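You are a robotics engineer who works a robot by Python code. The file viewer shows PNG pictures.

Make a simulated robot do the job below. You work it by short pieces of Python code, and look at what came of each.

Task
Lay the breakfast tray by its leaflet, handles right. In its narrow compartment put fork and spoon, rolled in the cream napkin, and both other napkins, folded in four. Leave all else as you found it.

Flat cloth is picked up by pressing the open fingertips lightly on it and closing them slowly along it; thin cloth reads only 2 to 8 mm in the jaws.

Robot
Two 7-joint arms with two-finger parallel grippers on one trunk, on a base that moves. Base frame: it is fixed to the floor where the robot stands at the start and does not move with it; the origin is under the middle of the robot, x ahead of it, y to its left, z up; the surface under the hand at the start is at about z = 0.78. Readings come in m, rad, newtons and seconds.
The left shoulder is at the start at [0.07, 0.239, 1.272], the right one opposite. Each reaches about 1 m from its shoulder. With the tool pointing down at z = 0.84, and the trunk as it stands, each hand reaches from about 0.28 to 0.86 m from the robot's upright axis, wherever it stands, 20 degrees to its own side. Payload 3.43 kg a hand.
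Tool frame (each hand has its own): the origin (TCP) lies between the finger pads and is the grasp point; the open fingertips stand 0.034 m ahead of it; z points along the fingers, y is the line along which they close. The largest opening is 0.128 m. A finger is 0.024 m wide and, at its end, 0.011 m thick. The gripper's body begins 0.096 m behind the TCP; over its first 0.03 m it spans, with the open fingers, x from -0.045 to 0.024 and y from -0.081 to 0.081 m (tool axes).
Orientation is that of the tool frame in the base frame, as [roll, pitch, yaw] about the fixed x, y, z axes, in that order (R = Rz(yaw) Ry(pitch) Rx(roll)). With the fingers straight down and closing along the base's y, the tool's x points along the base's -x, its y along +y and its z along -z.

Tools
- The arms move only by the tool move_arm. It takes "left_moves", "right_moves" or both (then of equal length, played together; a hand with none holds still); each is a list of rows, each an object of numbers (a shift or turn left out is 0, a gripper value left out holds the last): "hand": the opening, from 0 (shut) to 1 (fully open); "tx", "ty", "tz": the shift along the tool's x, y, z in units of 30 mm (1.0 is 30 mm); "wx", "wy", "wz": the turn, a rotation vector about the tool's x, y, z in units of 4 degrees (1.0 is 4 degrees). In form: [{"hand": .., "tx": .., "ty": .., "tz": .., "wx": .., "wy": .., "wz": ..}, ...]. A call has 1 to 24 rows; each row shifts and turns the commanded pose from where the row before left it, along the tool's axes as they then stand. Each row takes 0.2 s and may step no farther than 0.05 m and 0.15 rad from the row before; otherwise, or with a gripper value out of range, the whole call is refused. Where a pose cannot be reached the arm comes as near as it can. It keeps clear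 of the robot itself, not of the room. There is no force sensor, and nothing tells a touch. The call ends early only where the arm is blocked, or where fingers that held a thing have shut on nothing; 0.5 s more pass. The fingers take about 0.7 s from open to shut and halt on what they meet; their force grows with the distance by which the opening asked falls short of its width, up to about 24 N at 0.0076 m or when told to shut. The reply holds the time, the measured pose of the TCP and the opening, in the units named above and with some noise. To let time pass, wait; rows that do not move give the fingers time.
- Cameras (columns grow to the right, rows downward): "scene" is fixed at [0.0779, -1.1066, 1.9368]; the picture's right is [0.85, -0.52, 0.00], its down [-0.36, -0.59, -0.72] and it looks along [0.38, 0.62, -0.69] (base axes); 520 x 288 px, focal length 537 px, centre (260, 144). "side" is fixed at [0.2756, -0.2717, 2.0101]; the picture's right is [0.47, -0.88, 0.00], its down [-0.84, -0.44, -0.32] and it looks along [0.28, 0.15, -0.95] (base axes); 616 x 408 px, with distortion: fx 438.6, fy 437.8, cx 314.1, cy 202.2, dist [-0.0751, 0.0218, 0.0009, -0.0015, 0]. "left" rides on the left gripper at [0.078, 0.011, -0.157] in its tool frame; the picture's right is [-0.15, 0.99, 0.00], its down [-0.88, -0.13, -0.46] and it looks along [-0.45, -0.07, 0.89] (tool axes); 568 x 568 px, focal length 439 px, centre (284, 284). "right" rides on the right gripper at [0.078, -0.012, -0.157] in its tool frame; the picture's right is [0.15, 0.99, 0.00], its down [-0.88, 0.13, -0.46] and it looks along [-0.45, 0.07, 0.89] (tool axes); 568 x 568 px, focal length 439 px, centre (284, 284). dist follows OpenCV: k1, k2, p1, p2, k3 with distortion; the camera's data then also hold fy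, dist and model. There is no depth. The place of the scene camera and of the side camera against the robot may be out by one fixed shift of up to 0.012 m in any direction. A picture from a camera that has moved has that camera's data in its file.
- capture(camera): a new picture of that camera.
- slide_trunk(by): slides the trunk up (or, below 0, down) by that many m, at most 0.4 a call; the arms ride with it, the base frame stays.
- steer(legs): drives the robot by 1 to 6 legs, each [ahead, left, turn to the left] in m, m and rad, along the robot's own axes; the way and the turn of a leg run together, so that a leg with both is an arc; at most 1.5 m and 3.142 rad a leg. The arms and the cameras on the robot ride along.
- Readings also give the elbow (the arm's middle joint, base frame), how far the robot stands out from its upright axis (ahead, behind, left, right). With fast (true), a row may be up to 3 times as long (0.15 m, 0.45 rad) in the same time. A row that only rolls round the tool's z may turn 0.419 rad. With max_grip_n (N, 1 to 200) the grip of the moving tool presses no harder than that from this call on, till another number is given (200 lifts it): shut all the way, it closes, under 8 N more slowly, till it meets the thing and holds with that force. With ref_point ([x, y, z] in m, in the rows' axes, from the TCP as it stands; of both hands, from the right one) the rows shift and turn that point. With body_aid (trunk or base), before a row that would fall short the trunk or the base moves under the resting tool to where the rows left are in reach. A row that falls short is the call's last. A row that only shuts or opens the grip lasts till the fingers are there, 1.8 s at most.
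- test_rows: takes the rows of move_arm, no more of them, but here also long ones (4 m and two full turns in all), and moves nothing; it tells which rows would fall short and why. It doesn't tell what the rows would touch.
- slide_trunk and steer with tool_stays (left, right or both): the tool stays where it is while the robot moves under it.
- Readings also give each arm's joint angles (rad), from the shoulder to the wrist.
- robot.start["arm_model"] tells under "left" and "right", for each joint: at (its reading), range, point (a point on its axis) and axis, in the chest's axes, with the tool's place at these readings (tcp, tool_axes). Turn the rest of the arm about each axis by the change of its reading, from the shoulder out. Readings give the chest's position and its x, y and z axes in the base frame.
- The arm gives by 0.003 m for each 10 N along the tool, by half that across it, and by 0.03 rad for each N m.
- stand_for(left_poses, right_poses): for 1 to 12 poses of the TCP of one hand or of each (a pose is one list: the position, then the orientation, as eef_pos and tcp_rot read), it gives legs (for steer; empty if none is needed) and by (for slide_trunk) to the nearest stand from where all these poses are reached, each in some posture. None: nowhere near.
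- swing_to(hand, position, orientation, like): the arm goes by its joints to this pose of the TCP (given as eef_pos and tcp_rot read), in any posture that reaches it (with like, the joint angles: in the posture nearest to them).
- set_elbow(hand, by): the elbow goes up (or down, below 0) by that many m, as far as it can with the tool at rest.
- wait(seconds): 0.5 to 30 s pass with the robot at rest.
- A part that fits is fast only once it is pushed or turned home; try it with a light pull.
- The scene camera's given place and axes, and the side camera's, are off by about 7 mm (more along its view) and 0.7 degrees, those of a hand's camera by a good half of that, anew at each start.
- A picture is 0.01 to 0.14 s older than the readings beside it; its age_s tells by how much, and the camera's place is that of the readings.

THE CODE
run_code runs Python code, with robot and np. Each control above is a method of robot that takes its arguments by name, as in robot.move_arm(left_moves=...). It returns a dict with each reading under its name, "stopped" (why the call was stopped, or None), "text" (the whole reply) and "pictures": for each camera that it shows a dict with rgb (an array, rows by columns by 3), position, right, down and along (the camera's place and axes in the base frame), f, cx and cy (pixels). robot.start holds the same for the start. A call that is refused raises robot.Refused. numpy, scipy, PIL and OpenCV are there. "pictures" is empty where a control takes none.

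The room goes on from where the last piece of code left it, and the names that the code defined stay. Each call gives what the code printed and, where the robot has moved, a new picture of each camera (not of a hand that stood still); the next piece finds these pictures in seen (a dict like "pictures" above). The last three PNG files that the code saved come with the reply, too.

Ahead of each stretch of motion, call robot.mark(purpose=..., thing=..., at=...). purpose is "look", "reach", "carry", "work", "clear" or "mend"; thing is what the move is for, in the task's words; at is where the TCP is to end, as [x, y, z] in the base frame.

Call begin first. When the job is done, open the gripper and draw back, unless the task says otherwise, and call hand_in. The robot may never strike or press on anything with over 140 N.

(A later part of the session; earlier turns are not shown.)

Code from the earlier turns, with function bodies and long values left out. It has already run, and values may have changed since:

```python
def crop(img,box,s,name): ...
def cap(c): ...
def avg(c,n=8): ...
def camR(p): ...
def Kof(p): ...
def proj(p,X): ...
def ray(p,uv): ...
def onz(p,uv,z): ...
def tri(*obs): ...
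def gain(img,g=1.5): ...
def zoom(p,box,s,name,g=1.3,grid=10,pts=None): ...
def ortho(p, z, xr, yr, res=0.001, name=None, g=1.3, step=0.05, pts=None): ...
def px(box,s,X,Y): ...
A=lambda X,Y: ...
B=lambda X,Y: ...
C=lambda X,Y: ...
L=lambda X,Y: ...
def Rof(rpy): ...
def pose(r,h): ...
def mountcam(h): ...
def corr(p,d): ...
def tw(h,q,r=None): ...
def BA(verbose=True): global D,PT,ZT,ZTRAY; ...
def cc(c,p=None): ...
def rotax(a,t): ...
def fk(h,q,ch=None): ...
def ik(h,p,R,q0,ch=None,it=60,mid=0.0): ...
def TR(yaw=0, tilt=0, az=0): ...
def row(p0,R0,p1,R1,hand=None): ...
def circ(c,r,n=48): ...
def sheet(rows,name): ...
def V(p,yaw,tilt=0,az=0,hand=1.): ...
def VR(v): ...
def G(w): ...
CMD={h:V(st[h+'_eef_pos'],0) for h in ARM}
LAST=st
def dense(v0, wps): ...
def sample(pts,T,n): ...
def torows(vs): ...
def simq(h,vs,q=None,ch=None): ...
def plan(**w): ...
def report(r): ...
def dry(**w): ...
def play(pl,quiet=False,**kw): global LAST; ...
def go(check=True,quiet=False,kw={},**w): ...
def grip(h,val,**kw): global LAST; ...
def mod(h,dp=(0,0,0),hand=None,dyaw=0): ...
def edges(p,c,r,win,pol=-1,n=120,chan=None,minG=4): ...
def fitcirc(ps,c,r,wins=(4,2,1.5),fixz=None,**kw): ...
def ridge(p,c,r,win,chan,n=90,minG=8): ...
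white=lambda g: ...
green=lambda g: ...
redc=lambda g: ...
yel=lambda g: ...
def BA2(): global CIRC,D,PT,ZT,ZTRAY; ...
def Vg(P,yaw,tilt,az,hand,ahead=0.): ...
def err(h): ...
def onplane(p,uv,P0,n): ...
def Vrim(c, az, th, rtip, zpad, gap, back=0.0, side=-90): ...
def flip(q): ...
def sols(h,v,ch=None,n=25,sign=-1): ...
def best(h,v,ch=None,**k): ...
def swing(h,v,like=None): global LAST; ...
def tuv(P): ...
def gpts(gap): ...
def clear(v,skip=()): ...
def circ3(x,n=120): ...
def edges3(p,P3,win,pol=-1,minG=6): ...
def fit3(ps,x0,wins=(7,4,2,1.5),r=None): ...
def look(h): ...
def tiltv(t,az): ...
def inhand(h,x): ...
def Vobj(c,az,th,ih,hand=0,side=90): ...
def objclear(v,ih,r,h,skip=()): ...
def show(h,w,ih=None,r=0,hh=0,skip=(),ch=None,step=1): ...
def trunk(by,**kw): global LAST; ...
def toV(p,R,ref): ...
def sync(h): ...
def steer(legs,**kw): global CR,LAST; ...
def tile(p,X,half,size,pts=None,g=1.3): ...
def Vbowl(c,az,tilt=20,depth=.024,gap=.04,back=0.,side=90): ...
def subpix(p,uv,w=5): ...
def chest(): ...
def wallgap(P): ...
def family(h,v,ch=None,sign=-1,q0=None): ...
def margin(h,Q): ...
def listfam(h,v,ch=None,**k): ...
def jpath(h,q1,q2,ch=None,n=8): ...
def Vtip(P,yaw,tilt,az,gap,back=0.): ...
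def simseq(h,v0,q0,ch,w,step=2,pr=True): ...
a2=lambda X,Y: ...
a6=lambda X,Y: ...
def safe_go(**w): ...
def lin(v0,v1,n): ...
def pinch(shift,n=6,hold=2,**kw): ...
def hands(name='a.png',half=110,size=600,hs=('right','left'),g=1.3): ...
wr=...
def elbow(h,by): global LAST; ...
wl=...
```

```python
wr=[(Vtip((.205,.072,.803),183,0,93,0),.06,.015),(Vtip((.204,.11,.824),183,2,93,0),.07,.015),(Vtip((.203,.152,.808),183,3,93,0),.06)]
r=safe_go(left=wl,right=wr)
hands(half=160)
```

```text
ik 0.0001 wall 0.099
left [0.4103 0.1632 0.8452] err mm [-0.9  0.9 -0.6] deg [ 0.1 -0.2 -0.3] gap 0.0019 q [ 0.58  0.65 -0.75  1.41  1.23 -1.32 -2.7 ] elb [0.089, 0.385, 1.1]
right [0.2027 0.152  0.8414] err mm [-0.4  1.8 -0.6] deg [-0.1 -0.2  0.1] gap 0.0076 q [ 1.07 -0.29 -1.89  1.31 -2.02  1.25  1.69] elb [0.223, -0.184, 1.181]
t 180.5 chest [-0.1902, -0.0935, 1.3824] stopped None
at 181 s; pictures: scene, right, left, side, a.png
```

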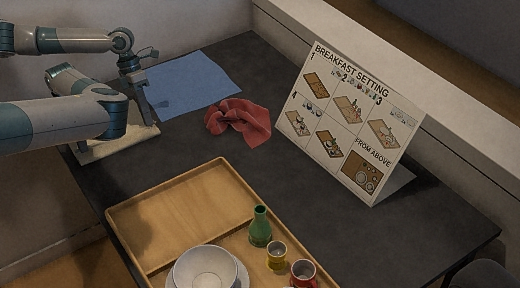

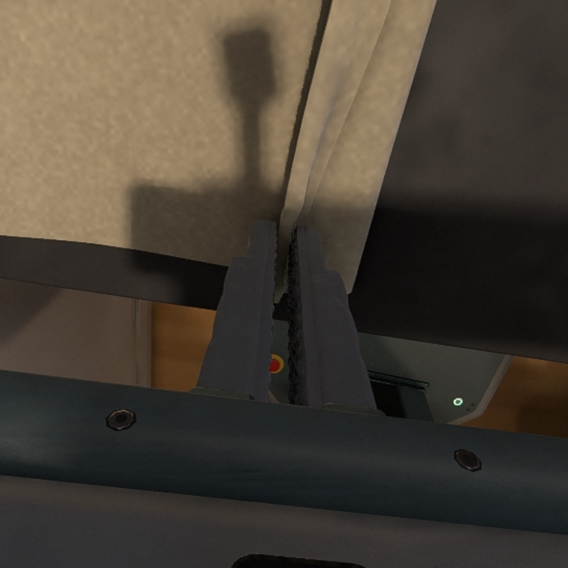

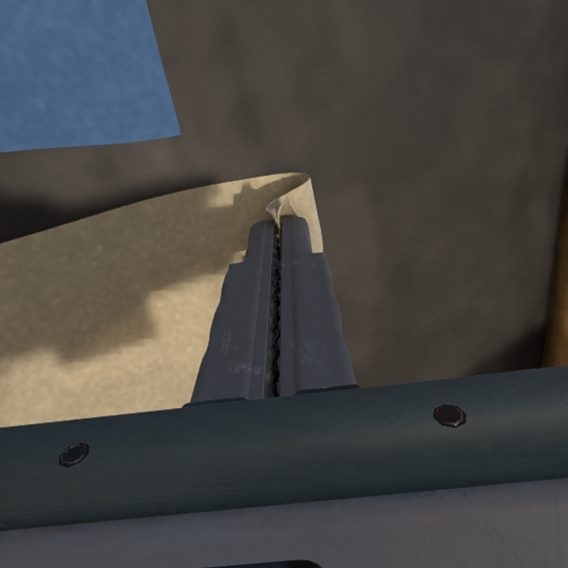

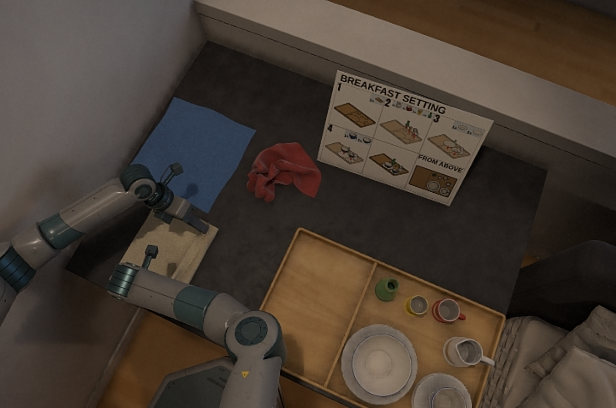

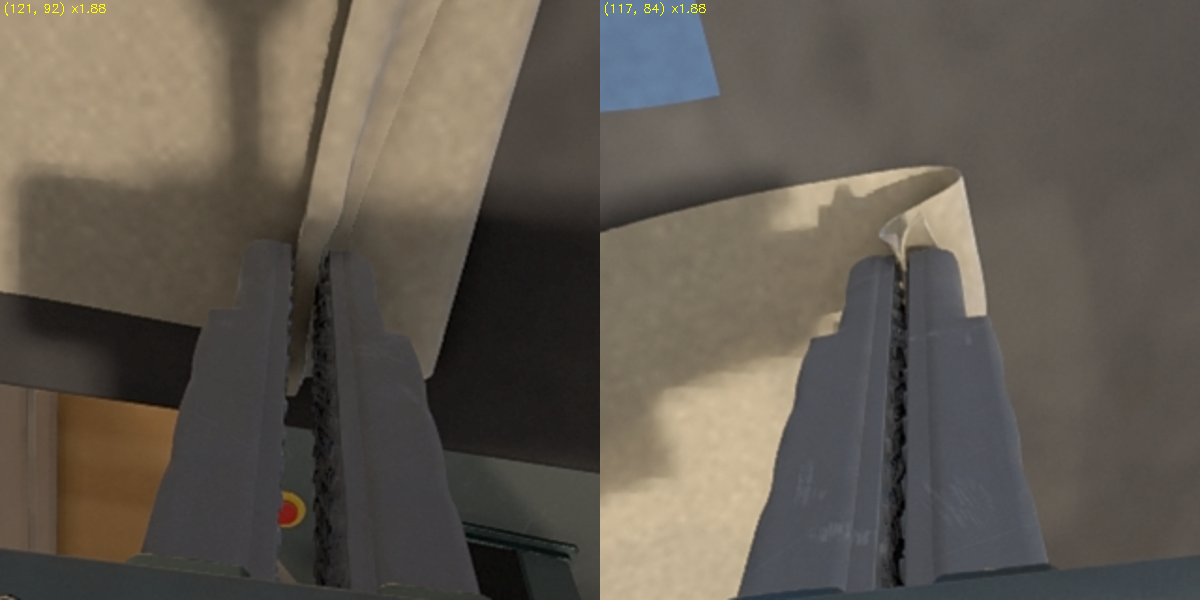

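```python
kr,kl,ks,kc=cc('right'),cc('left'),cc('side',avg('side',6)),cc('scene',avg('scene',6))
print(onz(kr,[(352,292),(385,175),(420,60),(436,0)],.787).round(3)); print(onz(kl,[(310,178),(322,250)],.787).round(3))
sheet([[tile(ks,np.array([.31,.14,.79]),55,600,g=1.6),tile(kc,np.array([.31,.14,.79]),55,600)]],'a.png')
```

```text
[[0.179 0.111 0.787]
 [0.243 0.113 0.787]
 [0.292 0.114 0.787]
 [0.314 0.115 0.787]]
[[0.43  0.116 0.787]
 [0.389 0.111 0.787]]
at 181 s; pictures: a.png
```

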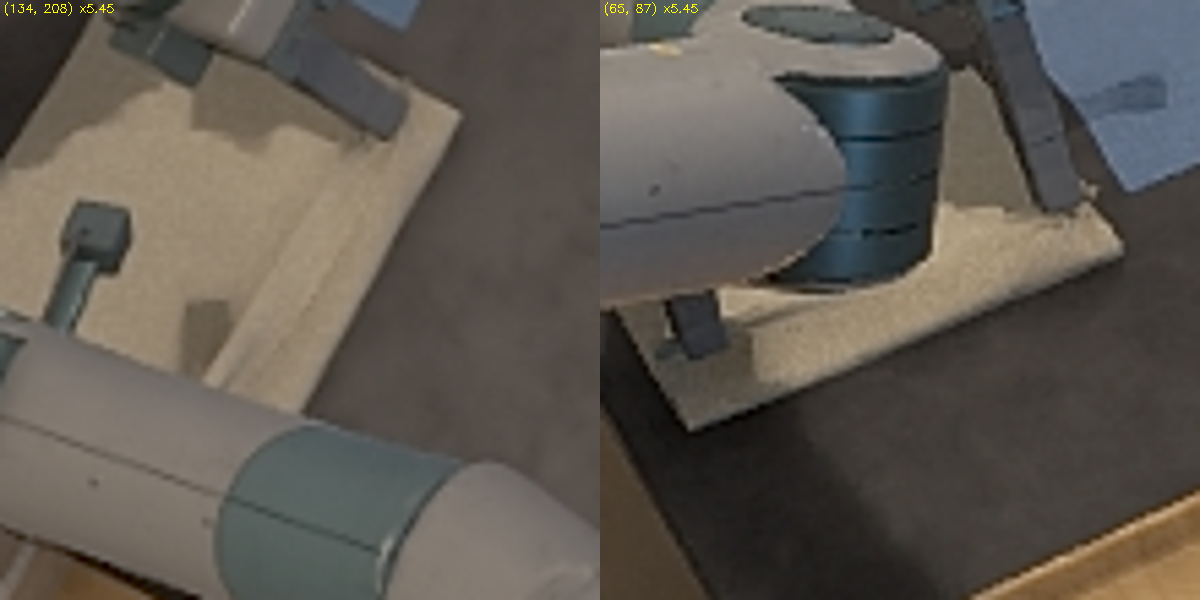

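```python
wl=[(Vtip((.412,.159,.811),-177,20,-87,0),.03)]
wr=[(Vtip((.203,.164,.800),183,7,93,0),.03)]
r=safe_go(left=wl,right=wr,quiet=True)
robot.mark(purpose='clear',thing='cream napkin',at=[.41,.18,.88])
wl=[(Vtip((.412,.170,.813),-177,16,-87,.022),.015)]
wr=[(Vtip((.203,.175,.802),183,10,93,.024),.015)]
r=safe_go(left=wl,right=wr)
hands(half=160)
```

```text
ik 0.0001 wall 0.096
ik 0.0 wall 0.096
left [0.4107 0.1801 0.8451] err mm [-0.8  0.7 -0.6] deg [-0.3  0.1  0.1] gap 0.0223 q [ 0.62  0.66 -0.81  1.44  1.11 -1.38 -2.6 ] elb [0.099, 0.386, 1.109]
right [0.2029 0.1708 0.8353] err mm [-0.4  1.7 -0.2] deg [-0.2 -0.1  0.1] gap 0.0237 q [ 1.04 -0.26 -1.87  1.32 -2.07  1.14  1.67] elb [0.22, -0.195, 1.169]
t 184.0 chest [-0.1902, -0.0935, 1.3824] stopped None
at 184 s; pictures: scene, right, left, side, a.png
```

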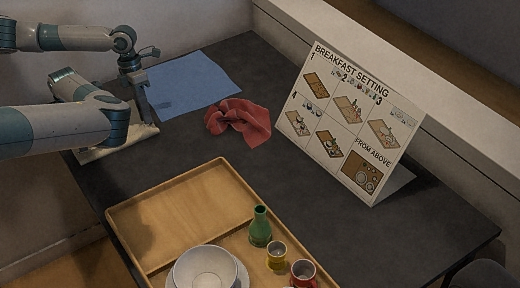

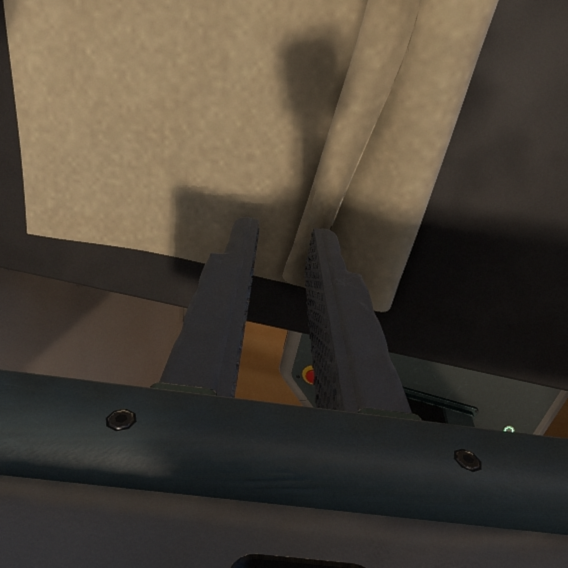

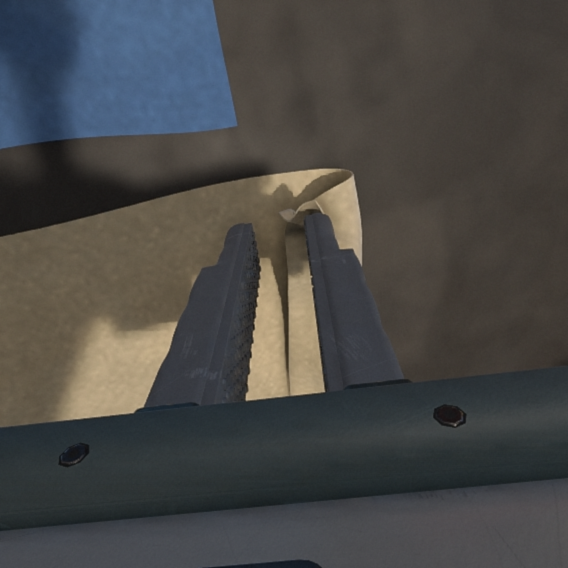

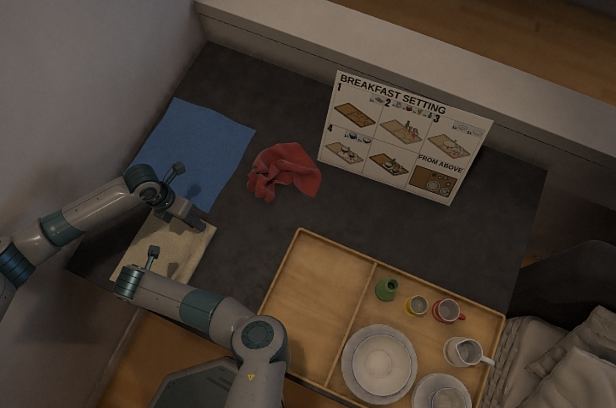

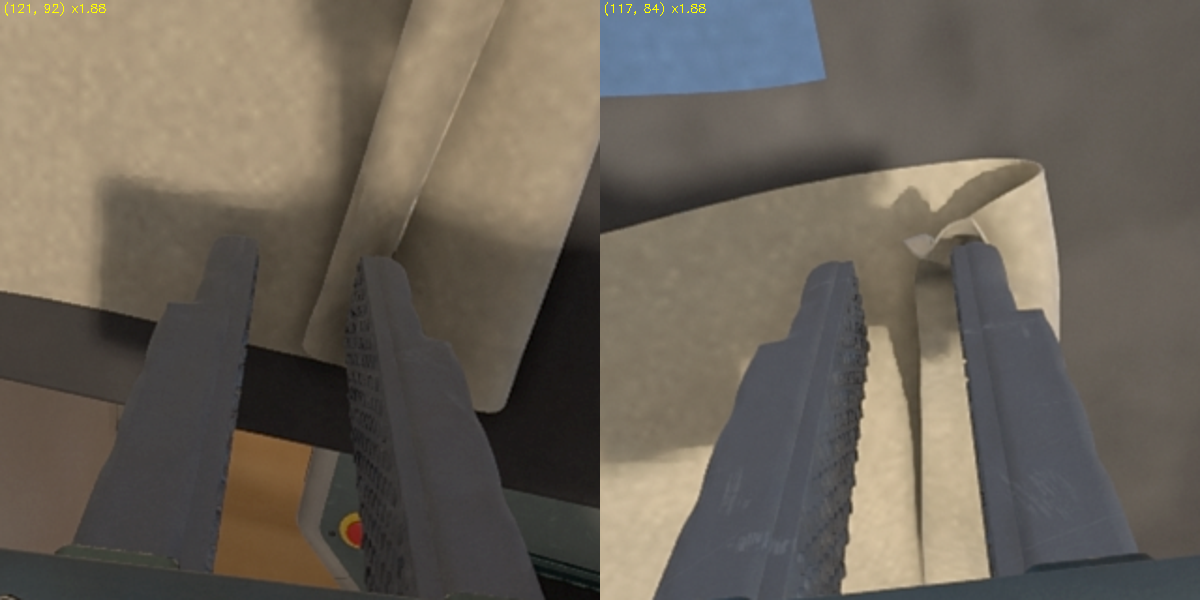

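```python
def Vroll(P,phi,th=0,az=3,gap=0,back=0):
    # tool near level, pointing to az, th below level; phi=0 camera up; +phi rolls the top toward +y
    return Vtip(P,-180+az+phi,90-th,az,gap,back)
v=Vroll((.24,.134,.795),30); print(VR(v).round(2))
v1=Vtip((.40,.20,.88),-177,5,-87,.04)
_,q1,em,wg=simseq('left',CMD['left'],LAST['left_joint angles'],chest(),[(v1,.15)],pr=False); print(q1.round(2),wg)
v2=Vroll((.15,.134,.835),0,th=10,gap=.055)
q2,e=ik('left',v2[:3],VR(v2),[-.45,.2,-.3,1.7,-2.4,-.6,-.6],chest()); print(q2.round(2),e,fk('left',q2,chest())[2][3].round(2))
jpath('left',q1,q2)
q3,e=ik('left',v2[:3],VR(v2),[-.45,.1,-.1,1.7,.2,.6,2.9],chest()); print(q3.round(2),e,fk('left',q3,chest())[2][3].round(2))
q4,e=ik('left',v2[:3],VR(v2),[-.5,-.2,.2,1.7,-.4,.5,-2.9],chest()); print(q4.round(2),e,fk('left',q4,chest())[2][3].round(2))
jpath('left',q1,q4)
```

```text
[[-0.03  0.05  1.  ]
 [ 0.5  -0.86  0.05]
 [ 0.87  0.5  -0.  ]]
[ 0.72  0.71 -0.86  1.62  1.03 -1.6  -2.43] 0.0751290408282706
[-0.77  0.12 -0.19  1.91 -2.32 -0.38 -0.78] 1.1142319173248538e-06 [-0.4   0.19  1.05]
[0.4  0.2  0.91] [ 0.   -0.09 -1.  ] wr [0.4  0.22 1.15] elb [0.12 0.41 1.14] wall 0.08 ('wall', 239.6)
[0.42 0.2  0.85] [ 0.3   0.06 -0.95] wr [0.35 0.19 1.07] elb [0.07 0.38 1.08] wall 0.1 ('rim3', 244.4)
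[0.42 0.21 0.82] [ 0.56  0.18 -0.81] wr [0.29 0.16 1.01] elb [0.01 0.35 1.03] wall 0.13 ('rim3', 213.9)
[0.4  0.21 0.82] [ 0.75  0.28 -0.6 ] wr [0.22 0.14 0.96] elb [-0.07  0.32  0.99] wall 0.15 ('rim3', 201.6)
[0.35 0.21 0.83] [ 0.87  0.33 -0.37] wr [0.14 0.13 0.92] elb [-0.15  0.29  0.98] wall 0.18 ('rim3', 192.4)
[0.28 0.19 0.85] [ 0.94  0.3  -0.18] wr [0.06 0.12 0.89] elb [-0.24  0.26  0.98] wall 0.2 ('rim3', 184.1)
[0.2  0.16 0.86] [ 0.98  0.19 -0.1 ] wr [-0.03  0.12  0.88] elb [-0.32  0.22  1.01] wall 0.23 ('rim3', 185.3)
[0.12 0.13 0.84] [ 0.98  0.05 -0.17] wr [-0.12  0.12  0.88] elb [-0.4   0.19  1.05] wall 0.26 ('rim3', 214.2)
[-0.78 -0.03 -0.05  1.91  0.26  0.29  2.85] 3.5561675561483553e-06 [-0.4   0.13  1.06]
[-0.78 -0.17  0.09  1.91 -0.43  0.3  -2.81] 7.441647325332864e-07 [-0.4   0.08  1.06]
[0.4  0.2  0.91] [ 0.   -0.09 -1.  ] wr [0.4  0.22 1.15] elb [0.12 0.41 1.14] wall 0.08 ('wall', 239.6)
[0.41 0.12 0.86] [ 0.23 -0.26 -0.94] wr [0.36 0.18 1.08] elb [0.07 0.37 1.07] wall 0.11 ('rim3', 175.4)
[0.41 0.06 0.83] [ 0.46 -0.38 -0.81] wr [0.3  0.15 1.02] elb [0.01 0.32 1.01] wall 0.16 ('rim3', 108.5)
[0.39 0.03 0.82] [ 0.66 -0.4  -0.64] wr [0.24 0.13 0.98] elb [-0.07  0.27  0.98] wall 0.2 ('rim3', 81.4)
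[0.36 0.04 0.82] [ 0.82 -0.32 -0.48] wr [0.17 0.11 0.93] elb [-0.15  0.22  0.96] wall 0.24 ('rim3', 92.8)
[0.3  0.07 0.82] [ 0.92 -0.17 -0.34] wr [0.08 0.11 0.9 ] elb [-0.24  0.17  0.97] wall 0.28 ('rim3', 115.0)
[0.22 0.11 0.83] [ 0.97 -0.03 -0.24] wr [-0.01  0.11  0.88] elb [-0.33  0.13  1.  ] wall 0.33 ('rim3', 150.8)
[0.12 0.13 0.84] [ 0.98  0.05 -0.17] wr [-0.12  0.12  0.88] elb [-0.4   0.08  1.06] wall 0.37 ('rim3', 214.2)
at 184 s; pictures: none, as the robot has not moved
```

```python
wl=[(Vtip((.415,.172,.85),-177,0,0,.03),.12,.02),(Vtip((.42,.17,.92),-177,28,10,.055),.2)]
v1,q1,em,wg=simseq('left',CMD['left'],LAST['left_joint angles'],chest(),wl,pr=False); print(q1.round(2),round(wg,3))
v2=Vroll((.17,.14,.89),0,th=12,gap=.055)
for seed in([-.7,.12,-.19,1.9,-2.3,-.4,-.8],[-.7,-.17,.09,1.9,-.43,.4,-2.8]):
    q2,e=ik('left',v2[:3],VR(v2),seed,chest()); print('post',q2.round(2),round(e,4),fk('left',q2,chest())[2][3].round(2))
    jpath('left',q1,q2,n=5)
    w=[(Vroll((.17,.134,.80),0,2,gap=.055),.2),(Vroll((.245,.134,.795),0,0),.2)]+[(Vroll((.245,.134+.018*np.radians(f),.805),f,5),.2) for f in(60,120,180,240,300,360,400)]
    simseq('left',v2,q2,chest(),w,step=8)
```

```text
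[ 0.65  0.74 -0.96  2.    0.49 -1.53 -2.12] 0.066
post [-0.8  -0.03 -0.04  2.12 -2.22 -0.08 -0.96] 0.0 [-0.41  0.13  1.06]
[0.4  0.17 0.95] [ 0.46  0.08 -0.88] wr [0.3  0.15 1.16] elb [0.09 0.42 1.12] wall 0.07 ('rim3', 255.9)
[0.43 0.11 0.96] [ 0.85  0.01 -0.53] wr [0.23 0.11 1.08] elb [0.   0.35 1.03] wall 0.12 ('rim3', 214.0)
[0.38 0.12 0.99] [ 0.98  0.11 -0.14] wr [0.15 0.1  1.02] elb [-0.13  0.28  0.97] wall 0.19 ('rim3', 223.0)
[0.28 0.14 0.98] [0.99 0.13 0.04] wr [0.04 0.1  0.97] elb [-0.28  0.21  0.99] wall 0.25 ('rim3', 204.4)
[0.14 0.14 0.9 ] [ 0.98  0.05 -0.21] wr [-0.09  0.13  0.95] elb [-0.41  0.13  1.06] wall 0.32 ('rim3', 227.7)
[0.14 0.14 0.9 ] [-0.8  -0.03 -0.04  2.12 -2.22 -0.08 -0.96] 0.0 elb [-0.41  0.13  1.06] wall 0.32
[0.21 0.14 0.8 ] [-0.45  0.29 -0.42  1.62 -2.12 -0.67 -0.27] 0.0 elb [-0.28  0.26  1.  ] wall 0.2
[0.21 0.16 0.81] [-0.42  0.43 -0.54  1.68 -1.86 -0.74  0.75] 0.0 elb [-0.26  0.31  1.01] wall 0.15
[0.21 0.18 0.81] [-0.37  0.54 -0.65  1.68 -1.77 -0.84  1.93] 0.0 elb [-0.24  0.35  1.02] wall 0.11
[0.21 0.21 0.81] [-0.21  0.76 -0.99  1.74 -1.46 -1.11  2.98] 0.047 elb [-0.18  0.42  1.06] wall 0.04
[0.21 0.23 0.81] [-0.47 -0.17  0.4   1.67 -0.9   0.5   2.92] 0.0 elb [-0.29  0.08  0.99] wall 0.37
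[0.21 0.25 0.81] [-0.54  0.24 -0.04  1.66  0.51  0.39  2.98] 0.0 elb [-0.31  0.25  1.01] wall 0.21
[0.21 0.26 0.81] [-0.22  0.79 -0.94  1.66  1.57  1.07  2.98] 0.005 elb [-0.18  0.43  1.07] wall 0.03
post [-0.81 -0.1   0.02  2.12 -0.46  0.05 -2.74] 0.0 [-0.41  0.1   1.06]
[0.4  0.17 0.95] [ 0.46  0.08 -0.88] wr [0.3  0.15 1.16] elb [0.09 0.42 1.12] wall 0.07 ('rim3', 255.9)
[0.39 0.04 0.92] [ 0.65 -0.28 -0.71] wr [0.23 0.11 1.09] elb [0.   0.34 1.02] wall 0.13 ('rim3', 128.3)
[0.35 0.01 0.92] [ 0.83 -0.35 -0.44] wr [0.15 0.09 1.03] elb [-0.13  0.27  0.97] wall 0.2 ('rim3', 115.7)
[0.27 0.06 0.91] [ 0.95 -0.16 -0.27] wr [0.05 0.1  0.97] elb [-0.28  0.19  0.98] wall 0.27 ('rim3', 150.0)
[0.14 0.14 0.9 ] [ 0.98  0.05 -0.21] wr [-0.09  0.13  0.95] elb [-0.41  0.1   1.06] wall 0.34 ('rim3', 227.7)
[0.14 0.14 0.9 ] [-0.81 -0.1   0.02  2.12 -0.46  0.05 -2.74] 0.0 elb [-0.41  0.1   1.06] wall 0.34
[0.21 0.14 0.8 ] [-0.51 -0.13  0.1   1.62 -0.24  0.44 -2.45] 0.0 elb [-0.31  0.1   1.  ] wall 0.36
[0.21 0.16 0.81] [-0.54  0.04 -0.04  1.68  0.31  0.35 -1.7 ] 0.0 elb [-0.32  0.16  1.  ] wall 0.29
[0.21 0.18 0.81] [-0.52  0.23 -0.2   1.68  0.82  0.46 -0.9 ] 0.0 elb [-0.31  0.24  1.  ] wall 0.22
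[0.21 0.21 0.81] [-0.47  0.43 -0.4   1.67  1.15  0.63  0.09] 0.0 elb [-0.28  0.31  1.02] wall 0.14
[0.21 0.23 0.81] [-0.42  0.56 -0.54  1.67  1.31  0.77  1.24] 0.0 elb [-0.25  0.36  1.03] wall 0.1
[0.21 0.25 0.81] [-0.37  0.66 -0.64  1.66  1.39  0.86  2.43] 0.0 elb [-0.23  0.39  1.05] wall 0.07
[0.21 0.26 0.81] [-0.22  0.79 -0.94  1.66  1.57  1.07  2.98] 0.005 elb [-0.18  0.43  1.07] wall 0.03
at 184 s; pictures: none, as the robot has not moved
```

```python
wl=[(Vtip((.412,.168,.835),-177,10,-87,.026),.08,.015),(Vtip((.43,.12,.90),-177,22,20,.055),.18)]
wr=[(Vtip((.203,.175,.83),183,12,93,.024),.08,.015),(Vtip((.32,.03,.95),235,15,80,.06),.2)]
r=safe_go(left=wl,right=wr,quiet=True)
r=steer([[0,-.08,0]])
v2=Vroll((.165,.14,.885),0,th=12,gap=.055)
q2,e=ik('left',v2[:3],VR(v2),[-.75,.0,.15,2.1,-.5,.3,-2.7],chest()); print('post',q2.round(2),round(e,4),fk('left',q2,chest())[2][3].round(2))
jpath('left',np.array(LAST['left_joint angles']),q2,n=6)
w=[(Vroll((.17,.134,.80),0,2,gap=.055),.2),(Vroll((.245,.134,.795),0,0),.2)]+[(Vroll((.245,.134+.018*np.radians(f),.805),f,5),.2) for f in(60,120,180,240,300,360)]
simseq('left',v2,q2,chest(),w,step=8)
SD8=avg('side',8); ortho(cc('side',SD8),.785,(.14,.46),(.0,.36),.0005,'b.png',step=.02,g=1.6)
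```

```text
ik 0.0001 wall 0.096
left hand would fall short: row 6, 7, 8 (row 6: the arm would meet the other arm; short by 0.004 m and 0.017 rad; another posture of the arm reaches the last pose; with body_aid the robot looks for a place from which the rows are in reach)
right hand would fall short: row 7, 8 (row 7: the arm would meet the other arm; short by 0.024 m and 0.105 rad; another posture of the arm reaches the last pose; with body_aid the robot looks for a place from which the rows are in reach)
Traceback (most recent call last):
  File "code85", line 4, in <module>
    r=safe_go(left=wl,right=wr,quiet=True)
  File "code71", line 5, in safe_go
    return go(**w)
  File "code10", line 69, in go
    if not t.startswith('every'): print(t); raise RuntimeError('not in reach')
                                            ^^^^^^^^^^^^^^^^^^^^^^^^^^^^^^^^^^
RuntimeError: not in reach
at 184 s; pictures: scene, side
```

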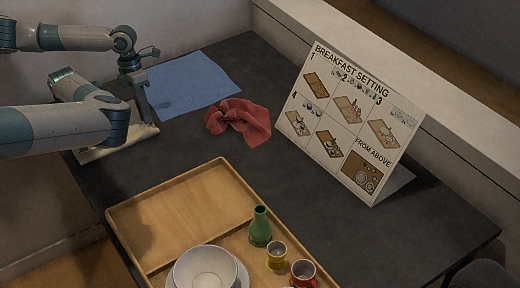

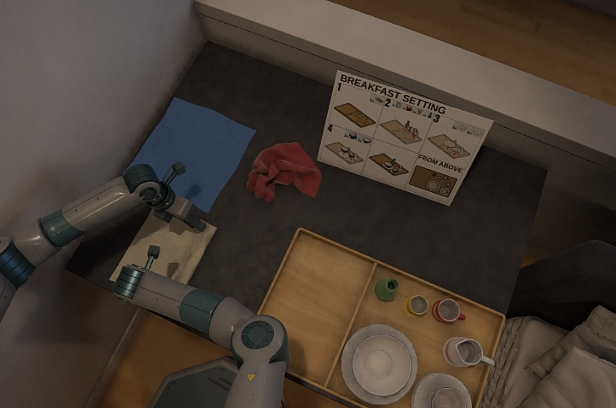

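```python
wl=[(Vtip((.412,.168,.835),-177,10,-87,.026),.08,.015),(Vtip((.44,.155,.895),-177,15,40,.055),.18)]
wr=[(Vtip((.203,.17,.83),183,12,93,.024),.1,.015),(Vtip((.27,-.02,.93),225,20,85,.06),.24)]
r=safe_go(left=wl,right=wr,quiet=True)
r=steer([[0,-.08,0]])
v2=Vroll((.165,.14,.885),0,th=12,gap=.055)
q2,e=ik('left',v2[:3],VR(v2),[-.75,.0,.15,2.1,-.5,.3,-2.7],chest()); print('post',q2.round(2),round(e,4),fk('left',q2,chest())[2][3].round(2))
jpath('left',np.array(LAST['left_joint angles']),q2,n=6)
w=[(Vroll((.17,.134,.80),0,2,gap=.055),.2),(Vroll((.245,.134,.795),0,0),.2)]+[(Vroll((.245,.134+.018*np.radians(f),.805),f,5),.2) for f in(60,120,180,240,300,360)]
simseq('left',v2,q2,chest(),w,step=8)
SD8=avg('side',8); ortho(cc('side',SD8),.785,(.14,.46),(.0,.36),.0005,'b.png',step=.02,g=1.6)
```

```text
ik 0.0001 wall 0.096
left [0.4326 0.0742 0.9268] err mm [0. 0. 0.] deg [-0.  0. -0.] gap 0.0554 q [ 0.79  0.58 -1.01  1.71  0.68 -1.7  -2.23] elb [0.15, 0.279, 1.133]
right [ 0.2685 -0.1059  0.9616] err mm [0. 0. 0.] deg [-0. -0.  0.] gap 0.0598 q [ 1.38  0.3  -1.92  1.97 -2.04  0.95  1.03] elb [0.284, -0.508, 1.291]
t 188.0 chest [-0.1895, -0.1715, 1.3828] stopped None
[-0.1938, -0.1771, 0.001] [0.69, 0.3, 0.54, 0.4]
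post [-0.81  0.05  0.13  2.1  -0.44  0.08 -2.59] 0.0001 [-0.41  0.09  1.06]
[0.43 0.07 0.93] [ 0.2   0.16 -0.97] wr [0.38 0.04 1.16] elb [0.15 0.28 1.13] wall 0.2 ('rim3', 149.4)
[ 0.42 -0.02  0.88] [ 0.43 -0.16 -0.89] wr [0.32 0.02 1.09] elb [0.07 0.24 1.04] wall 0.24 ('rim3', 46.0)
[ 0.4  -0.05  0.86] [ 0.66 -0.31 -0.69] wr [0.24 0.02 1.03] elb [-0.04  0.21  0.98] wall 0.27 ('rim3', 39.0)
[ 0.35 -0.01  0.86] [ 0.84 -0.24 -0.48] wr [0.15 0.05 0.97] elb [-0.17  0.17  0.97] wall 0.3 ('rim3', 53.8)
[0.26 0.07 0.87] [ 0.95 -0.06 -0.32] wr [0.04 0.08 0.94] elb [-0.3   0.13  0.99] wall 0.33 ('rim3', 121.7)
[0.13 0.14 0.89] [ 0.98  0.05 -0.21] wr [-0.1   0.13  0.94] elb [-0.41  0.09  1.06] wall 0.36 ('rim3', 211.8)
[0.13 0.14 0.89] [-0.81  0.05  0.13  2.1  -0.44  0.08 -2.59] 0.0 elb [-0.41  0.09  1.06] wall 0.36
[0.21 0.14 0.8 ] [-0.51  0.    0.16  1.61 -0.23  0.44 -2.3 ] 0.0 elb [-0.31  0.07  0.99] wall 0.38
[0.21 0.16 0.81] [-0.54  0.18  0.02  1.66  0.32  0.37 -1.54] 0.0 elb [-0.31  0.14  1.  ] wall 0.31
[0.21 0.18 0.81] [-0.53  0.37 -0.16  1.65  0.82  0.48 -0.72] 0.0 elb [-0.3   0.22  1.02] wall 0.24
[0.21 0.21 0.81] [-0.48  0.56 -0.36  1.63  1.14  0.66  0.3 ] 0.0 elb [-0.27  0.29  1.04] wall 0.17
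[0.21 0.23 0.81] [-0.43  0.7  -0.52  1.61  1.29  0.79  1.45] 0.0 elb [-0.24  0.33  1.06] wall 0.13
[0.21 0.25 0.81] [-0.38  0.77 -0.62  1.59  1.36  0.87  2.5 ] 0.0 elb [-0.22  0.35  1.08] wall 0.11
at 188 s; pictures: scene, right, left, side, b.png
```

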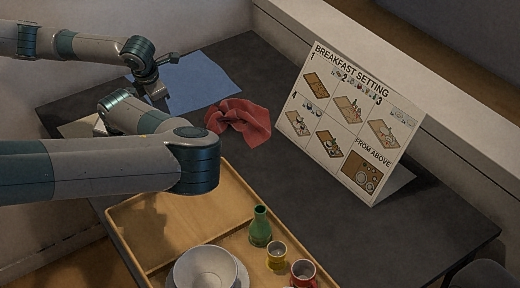

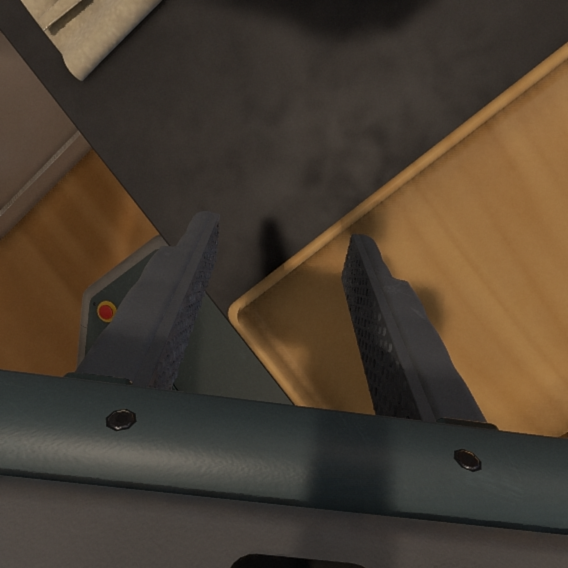

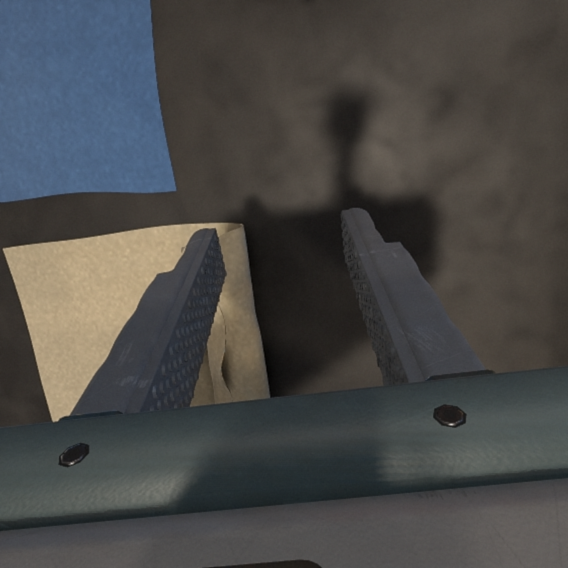

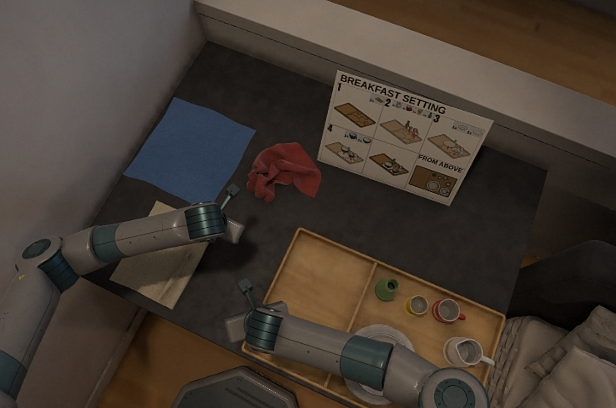

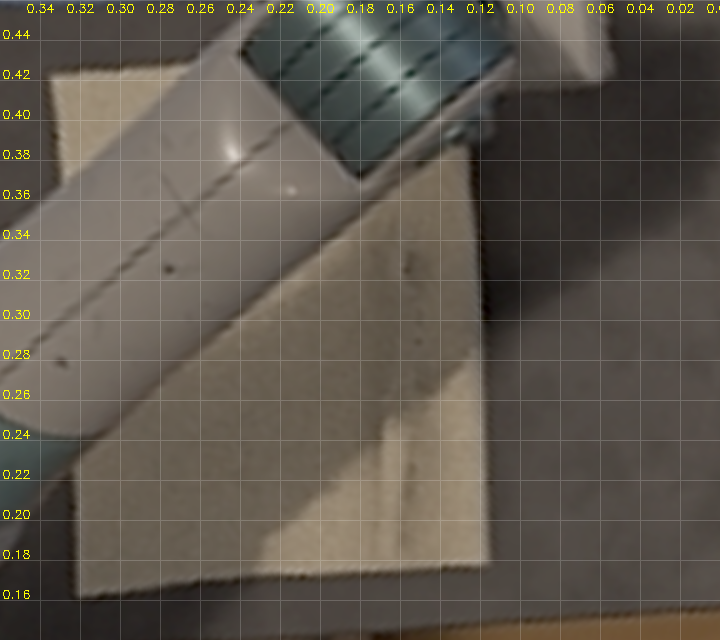

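```python
wl=[(Vtip((.36,.22,.90),-177,50,20,.055),.24)]
v1,q1,em,wg=simseq('left',CMD['left'],LAST['left_joint angles'],chest(),wl,pr=False); print(q1.round(2),round(wg,3))
jpath('left',q1,q2,n=6)
for end in[(.165,.14,.885)]:
    print('rows'); simseq('left',CMD['left'],LAST['left_joint angles'],chest(),[(Vtip((.33,.19,.90),-177,50,5,.055),.24,.08),(Vroll(end,0,12,gap=.055),.24,.02),(Vroll((.17,.134,.80),0,2,gap=.055),.2)],step=3)
```

```text
[ 0.37  1.02 -1.07  2.14 -0.11 -1.32 -1.85] 0.055
[0.34 0.21 0.92] [ 0.72  0.26 -0.64] wr [0.17 0.15 1.07] elb [-0.02  0.42  1.15] wall 0.05 ('rim3', 255.9)
[0.33 0.09 0.9 ] [ 0.79 -0.05 -0.61] wr [0.15 0.1  1.05] elb [-0.06  0.37  1.08] wall 0.1 ('rim3', 157.6)
[0.32 0.03 0.91] [ 0.85 -0.21 -0.48] wr [0.12 0.08 1.02] elb [-0.14  0.31  1.02] wall 0.16 ('rim3', 110.3)
[0.29 0.03 0.91] [ 0.92 -0.22 -0.34] wr [0.07 0.08 0.99] elb [-0.23  0.24  1.  ] wall 0.22 ('rim3', 117.5)
[0.23 0.08 0.9 ] [ 0.96 -0.11 -0.24] wr [0.   0.1  0.96] elb [-0.32  0.17  1.01] wall 0.29 ('rim3', 151.2)
[0.13 0.14 0.89] [ 0.98  0.05 -0.21] wr [-0.1   0.13  0.94] elb [-0.41  0.09  1.06] wall 0.36 ('rim3', 211.8)
rows
[0.43 0.07 0.93] [ 0.79  0.58 -1.01  1.69  0.68 -1.7  -2.23] 0.0 elb [0.15 0.28 1.13] wall 0.21
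[0.35 0.14 0.92] [ 0.47  0.91 -0.99  2.12  0.28 -1.35 -2.01] 0.0 elb [0.02 0.39 1.14] wall 0.08
[0.25 0.17 0.91] [-0.02  1.07 -0.97  2.25 -0.57 -1.1  -1.56] 0.0 elb [-0.11  0.43  1.15] wall 0.04
[0.13 0.14 0.88] [-0.34  0.9  -1.03  2.02 -1.46 -1.2  -1.12] 0.0 elb [-0.21  0.39  1.1 ] wall 0.08
[0.14 0.13 0.8 ] [-0.28  0.73 -1.06  1.63 -1.71 -1.25 -0.84] 0.0 elb [-0.2   0.33  1.05] wall 0.13
at 188 s; pictures: none, as the robot has not moved
```

```python
q0=np.array(LAST['left_joint angles'])
vm=Vtip((.36,.15,.885),-170,52,0,.055)
Fm=family('left',vm,q0=(q0+q2)/2)
def score(qm):
    o=[]
    for a,b in[(q0,qm),(qm,q2)]:
        for t in np.linspace(0,1,8):
            x,R,P,_=fk('left',a+(b-a)*t,chest()); tip=x+R[:,2]*.034; o.append((tip[1],tip[2],wallgap(P[3]),P[3][1]))
    return np.array(o).min(0)
for qm in Fm[np.argsort(Fm[:,4])][::4]: print(qm.round(2),score(qm).round(3))
```

```text
[ 1.39  0.84 -2.55  2.13 -0.3  -1.24 -0.68] [-0.293  0.857  0.11   0.092]
[ 1.24  0.95 -2.3   2.13 -0.3  -1.18 -0.87] [-0.239  0.869  0.079  0.092]
[ 1.03  1.02 -2.02  2.13 -0.28 -1.13 -1.04] [-0.183  0.877  0.06   0.092]
[ 0.81  1.06 -1.73  2.13 -0.26 -1.09 -1.2 ] [-0.129  0.881  0.05   0.092]
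[ 0.58  1.06 -1.44  2.13 -0.24 -1.06 -1.35] [-0.075  0.878  0.048  0.092]
[ 0.36  1.03 -1.15  2.13 -0.2  -1.03 -1.51] [-0.022  0.867  0.052  0.092]
[ 0.16  0.96 -0.87  2.13 -0.16 -1.   -1.7 ] [0.029 0.857 0.065 0.092]
[-0.    0.85 -0.62  2.13 -0.1  -0.98 -1.92] [0.075 0.85  0.091 0.092]
[-0.12  0.7  -0.39  2.13 -0.03 -0.96 -2.17] [0.075 0.849 0.132 0.092]
[-0.2   0.47 -0.15  2.13  0.08 -0.97 -2.53] [0.034 0.861 0.203 0.092]
[-0.21  0.27  0.02  2.13  0.16 -1.   -2.82] [-0.007  0.871  0.203  0.092]
at 188 s; pictures: none, as the robot has not moved
```

```python
qm,e=ik('left',vm[:3],VR(vm),[-.15,.63,-.31,2.13,0.,-.96,-2.28],chest()); print(score(qm))
robot.mark(purpose='reach',thing='fork and spoon in the cream napkin',at=[.21,.136,.795])
r=swing('left',vm,qm); r=swing('left',v2,q2)
L10=avg('left',4); SD9=avg('side',8); SC9=avg('scene',6)
ortho(cc('left',L10),.785,(.14,.46),(.08,.24),.0004,'a.png',step=.02); ortho(cc('side',SD9),.785,(.14,.46),(.06,.36),.0005,'b.png',step=.02,g=1.4)
```

```text
[0.06421821 0.85140936 0.15223013 0.09186485]
left [0.333  0.1504 0.9057] err mm [-0.2  0.4 -0.2] deg [-0.3  0.  -0.1] gap 0.0554 q [-0.16  0.65 -0.32  2.13  0.01 -0.95 -2.26] elb [-0.15, 0.316, 1.034]
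right [ 0.2687 -0.1069  0.9616] err mm [ 0.2 -1.   0. ] deg [ 0.   0.  -0.1] gap 0.0598 q [ 1.38  0.3  -1.92  1.96 -2.03  0.95  1.02] elb [0.284, -0.508, 1.291]
t 191.2 chest [-0.1912, -0.1723, 1.3826] stopped None
left [0.1315 0.1375 0.8924] err mm [-0.3 -0.8  0.3] deg [ 0.1  0.2 -0.1] gap 0.0554 q [-0.81  0.05  0.13  2.1  -0.5   0.08 -2.52] elb [-0.414, 0.0899, 1.065]
right [ 0.2684 -0.1075  0.9616] err mm [-0.1 -1.6  0. ] deg [ 0.   0.  -0.1] gap 0.0598 q [ 1.38  0.3  -1.92  1.96 -2.03  0.95  1.02] elb [0.284, -0.508, 1.291]
t 193.6 chest [-0.1929, -0.1735, 1.3831] stopped None
at 194 s; pictures: scene, left, side, a.png, b.png
```

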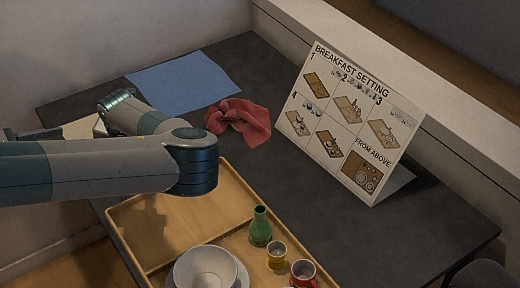

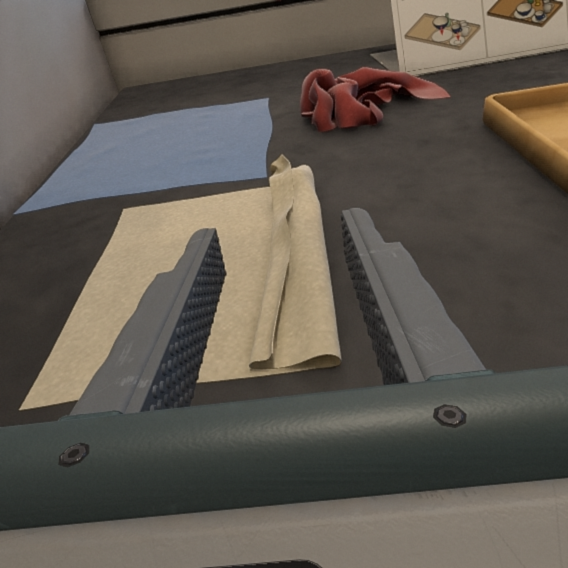

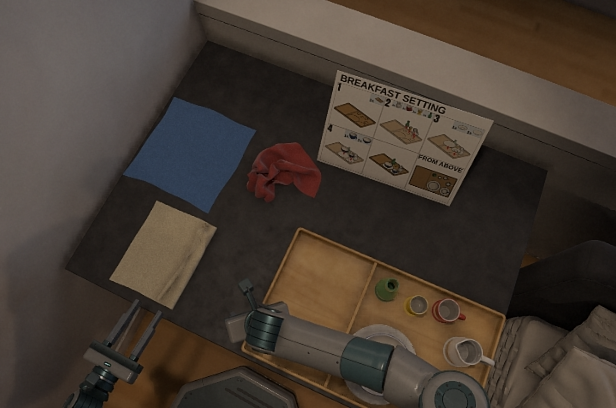

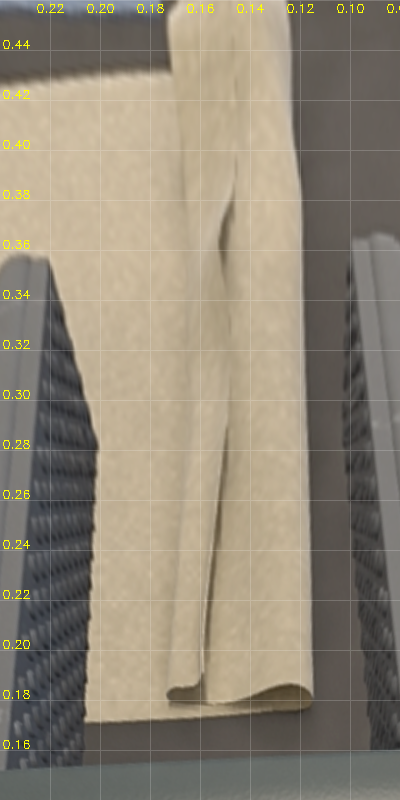

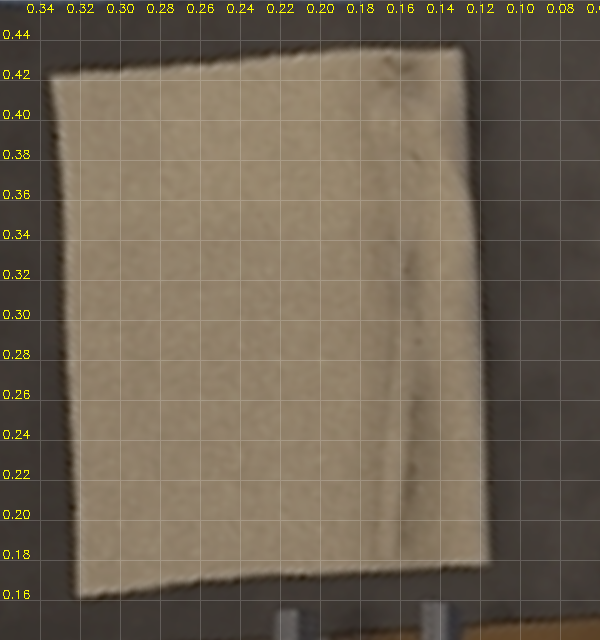

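```python
e=err('left'); AZR=3.2
P0=np.array([.25,.1465,.7945])
w=[(Vroll(P0+[-.005,0,.03],0,3,AZR,.068),.12,.01),(Vroll(P0+[0,0,.006],0,.5,AZR,.068),.06),(Vroll(P0,0,.5,AZR,.068),.02)]
r=safe_go(left=w)
L11=avg('left',3); zoom(cc('left',L11),(120,0,450,400),2.5,'a.png',grid=20)
```

```text
ik 0.0 wall 0.357
left [0.2155 0.1448 0.7954] err mm [-0.6  0.2  0.6] deg [-0.2  0.1 -0.1] gap 0.0664 q [-0.46 -0.09  0.3   1.54 -0.5   0.56 -2.65] elb [-0.287, 0.036, 0.986]
right [ 0.2684 -0.1076  0.9617] err mm [-0.1 -1.7  0.1] deg [ 0.   0.  -0.1] gap 0.0598 q [ 1.38  0.3  -1.92  1.96 -2.03  0.95  1.02] elb [0.284, -0.508, 1.291]
t 195.8 chest [-0.1922, -0.1735, 1.3831] stopped None
at 196 s; pictures: scene, left, side, a.png
```

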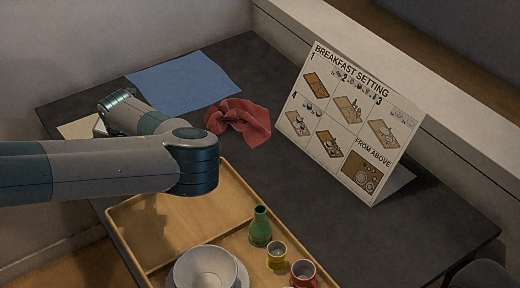

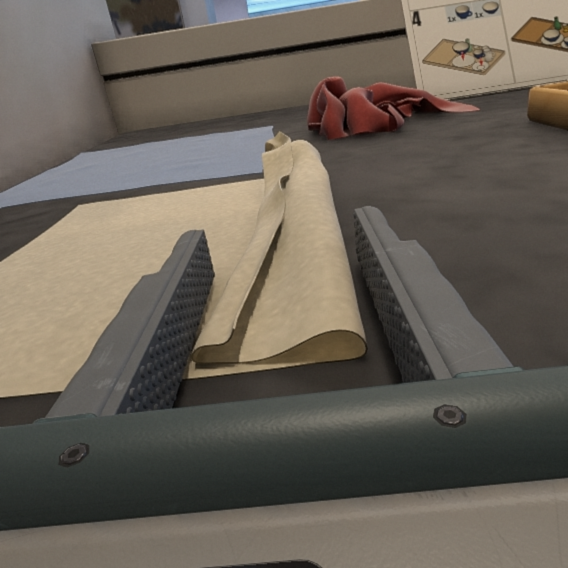

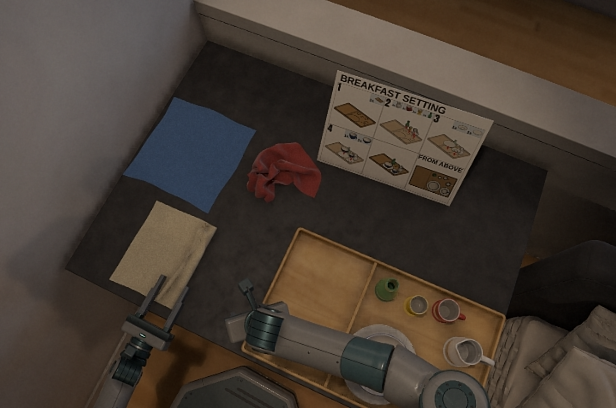

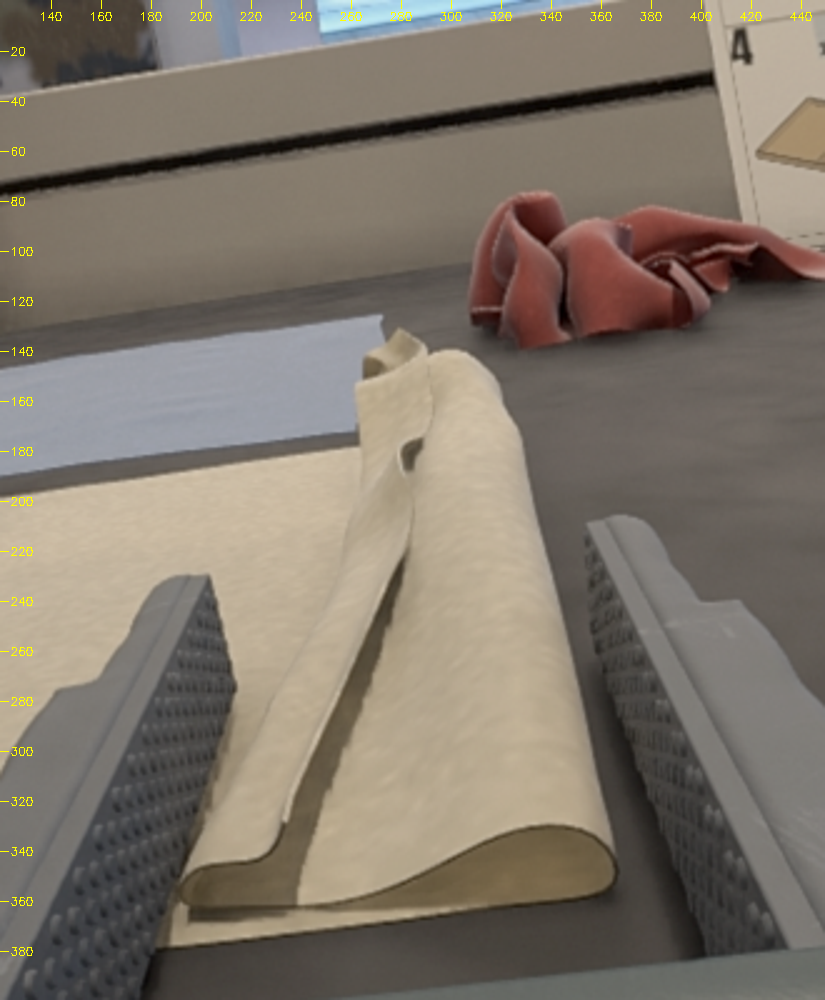

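```python
P1=np.array([.25,.1375,.7935])
v1=Vroll(P1,0,.5,AZR,.022); vs=lin(CMD['left'],v1,8); vs[1:,2]=v1[2]
v2_=v1.copy(); v2_[6]=0
r=play({'left':np.vstack([vs,lin(v1,v2_,4)[1:]]+[v2_]*4)},max_grip_n=15)
L12=avg('left',3); zoom(cc('left',L12),(120,0,450,400),2.5,'a.png',grid=20)
```

```text
left [0.2154 0.1355 0.7942] err mm [-0.7 -0.1  0.4] deg [-0.2  0.1 -0.2] gap 0.0147 q [-0.46 -0.11  0.3   1.54 -0.51  0.56 -2.66] elb [-0.286, 0.029, 0.986]
right [ 0.2684 -0.1078  0.9617] err mm [-0.1 -1.9  0.1] deg [ 0.   0.  -0.1] gap 0.0598 q [ 1.38  0.3  -1.92  1.96 -2.03  0.95  1.02] elb [0.284, -0.508, 1.291]
t 199.5 chest [-0.1923, -0.1738, 1.3831] stopped None
at 200 s; pictures: scene, left, side, a.png
```

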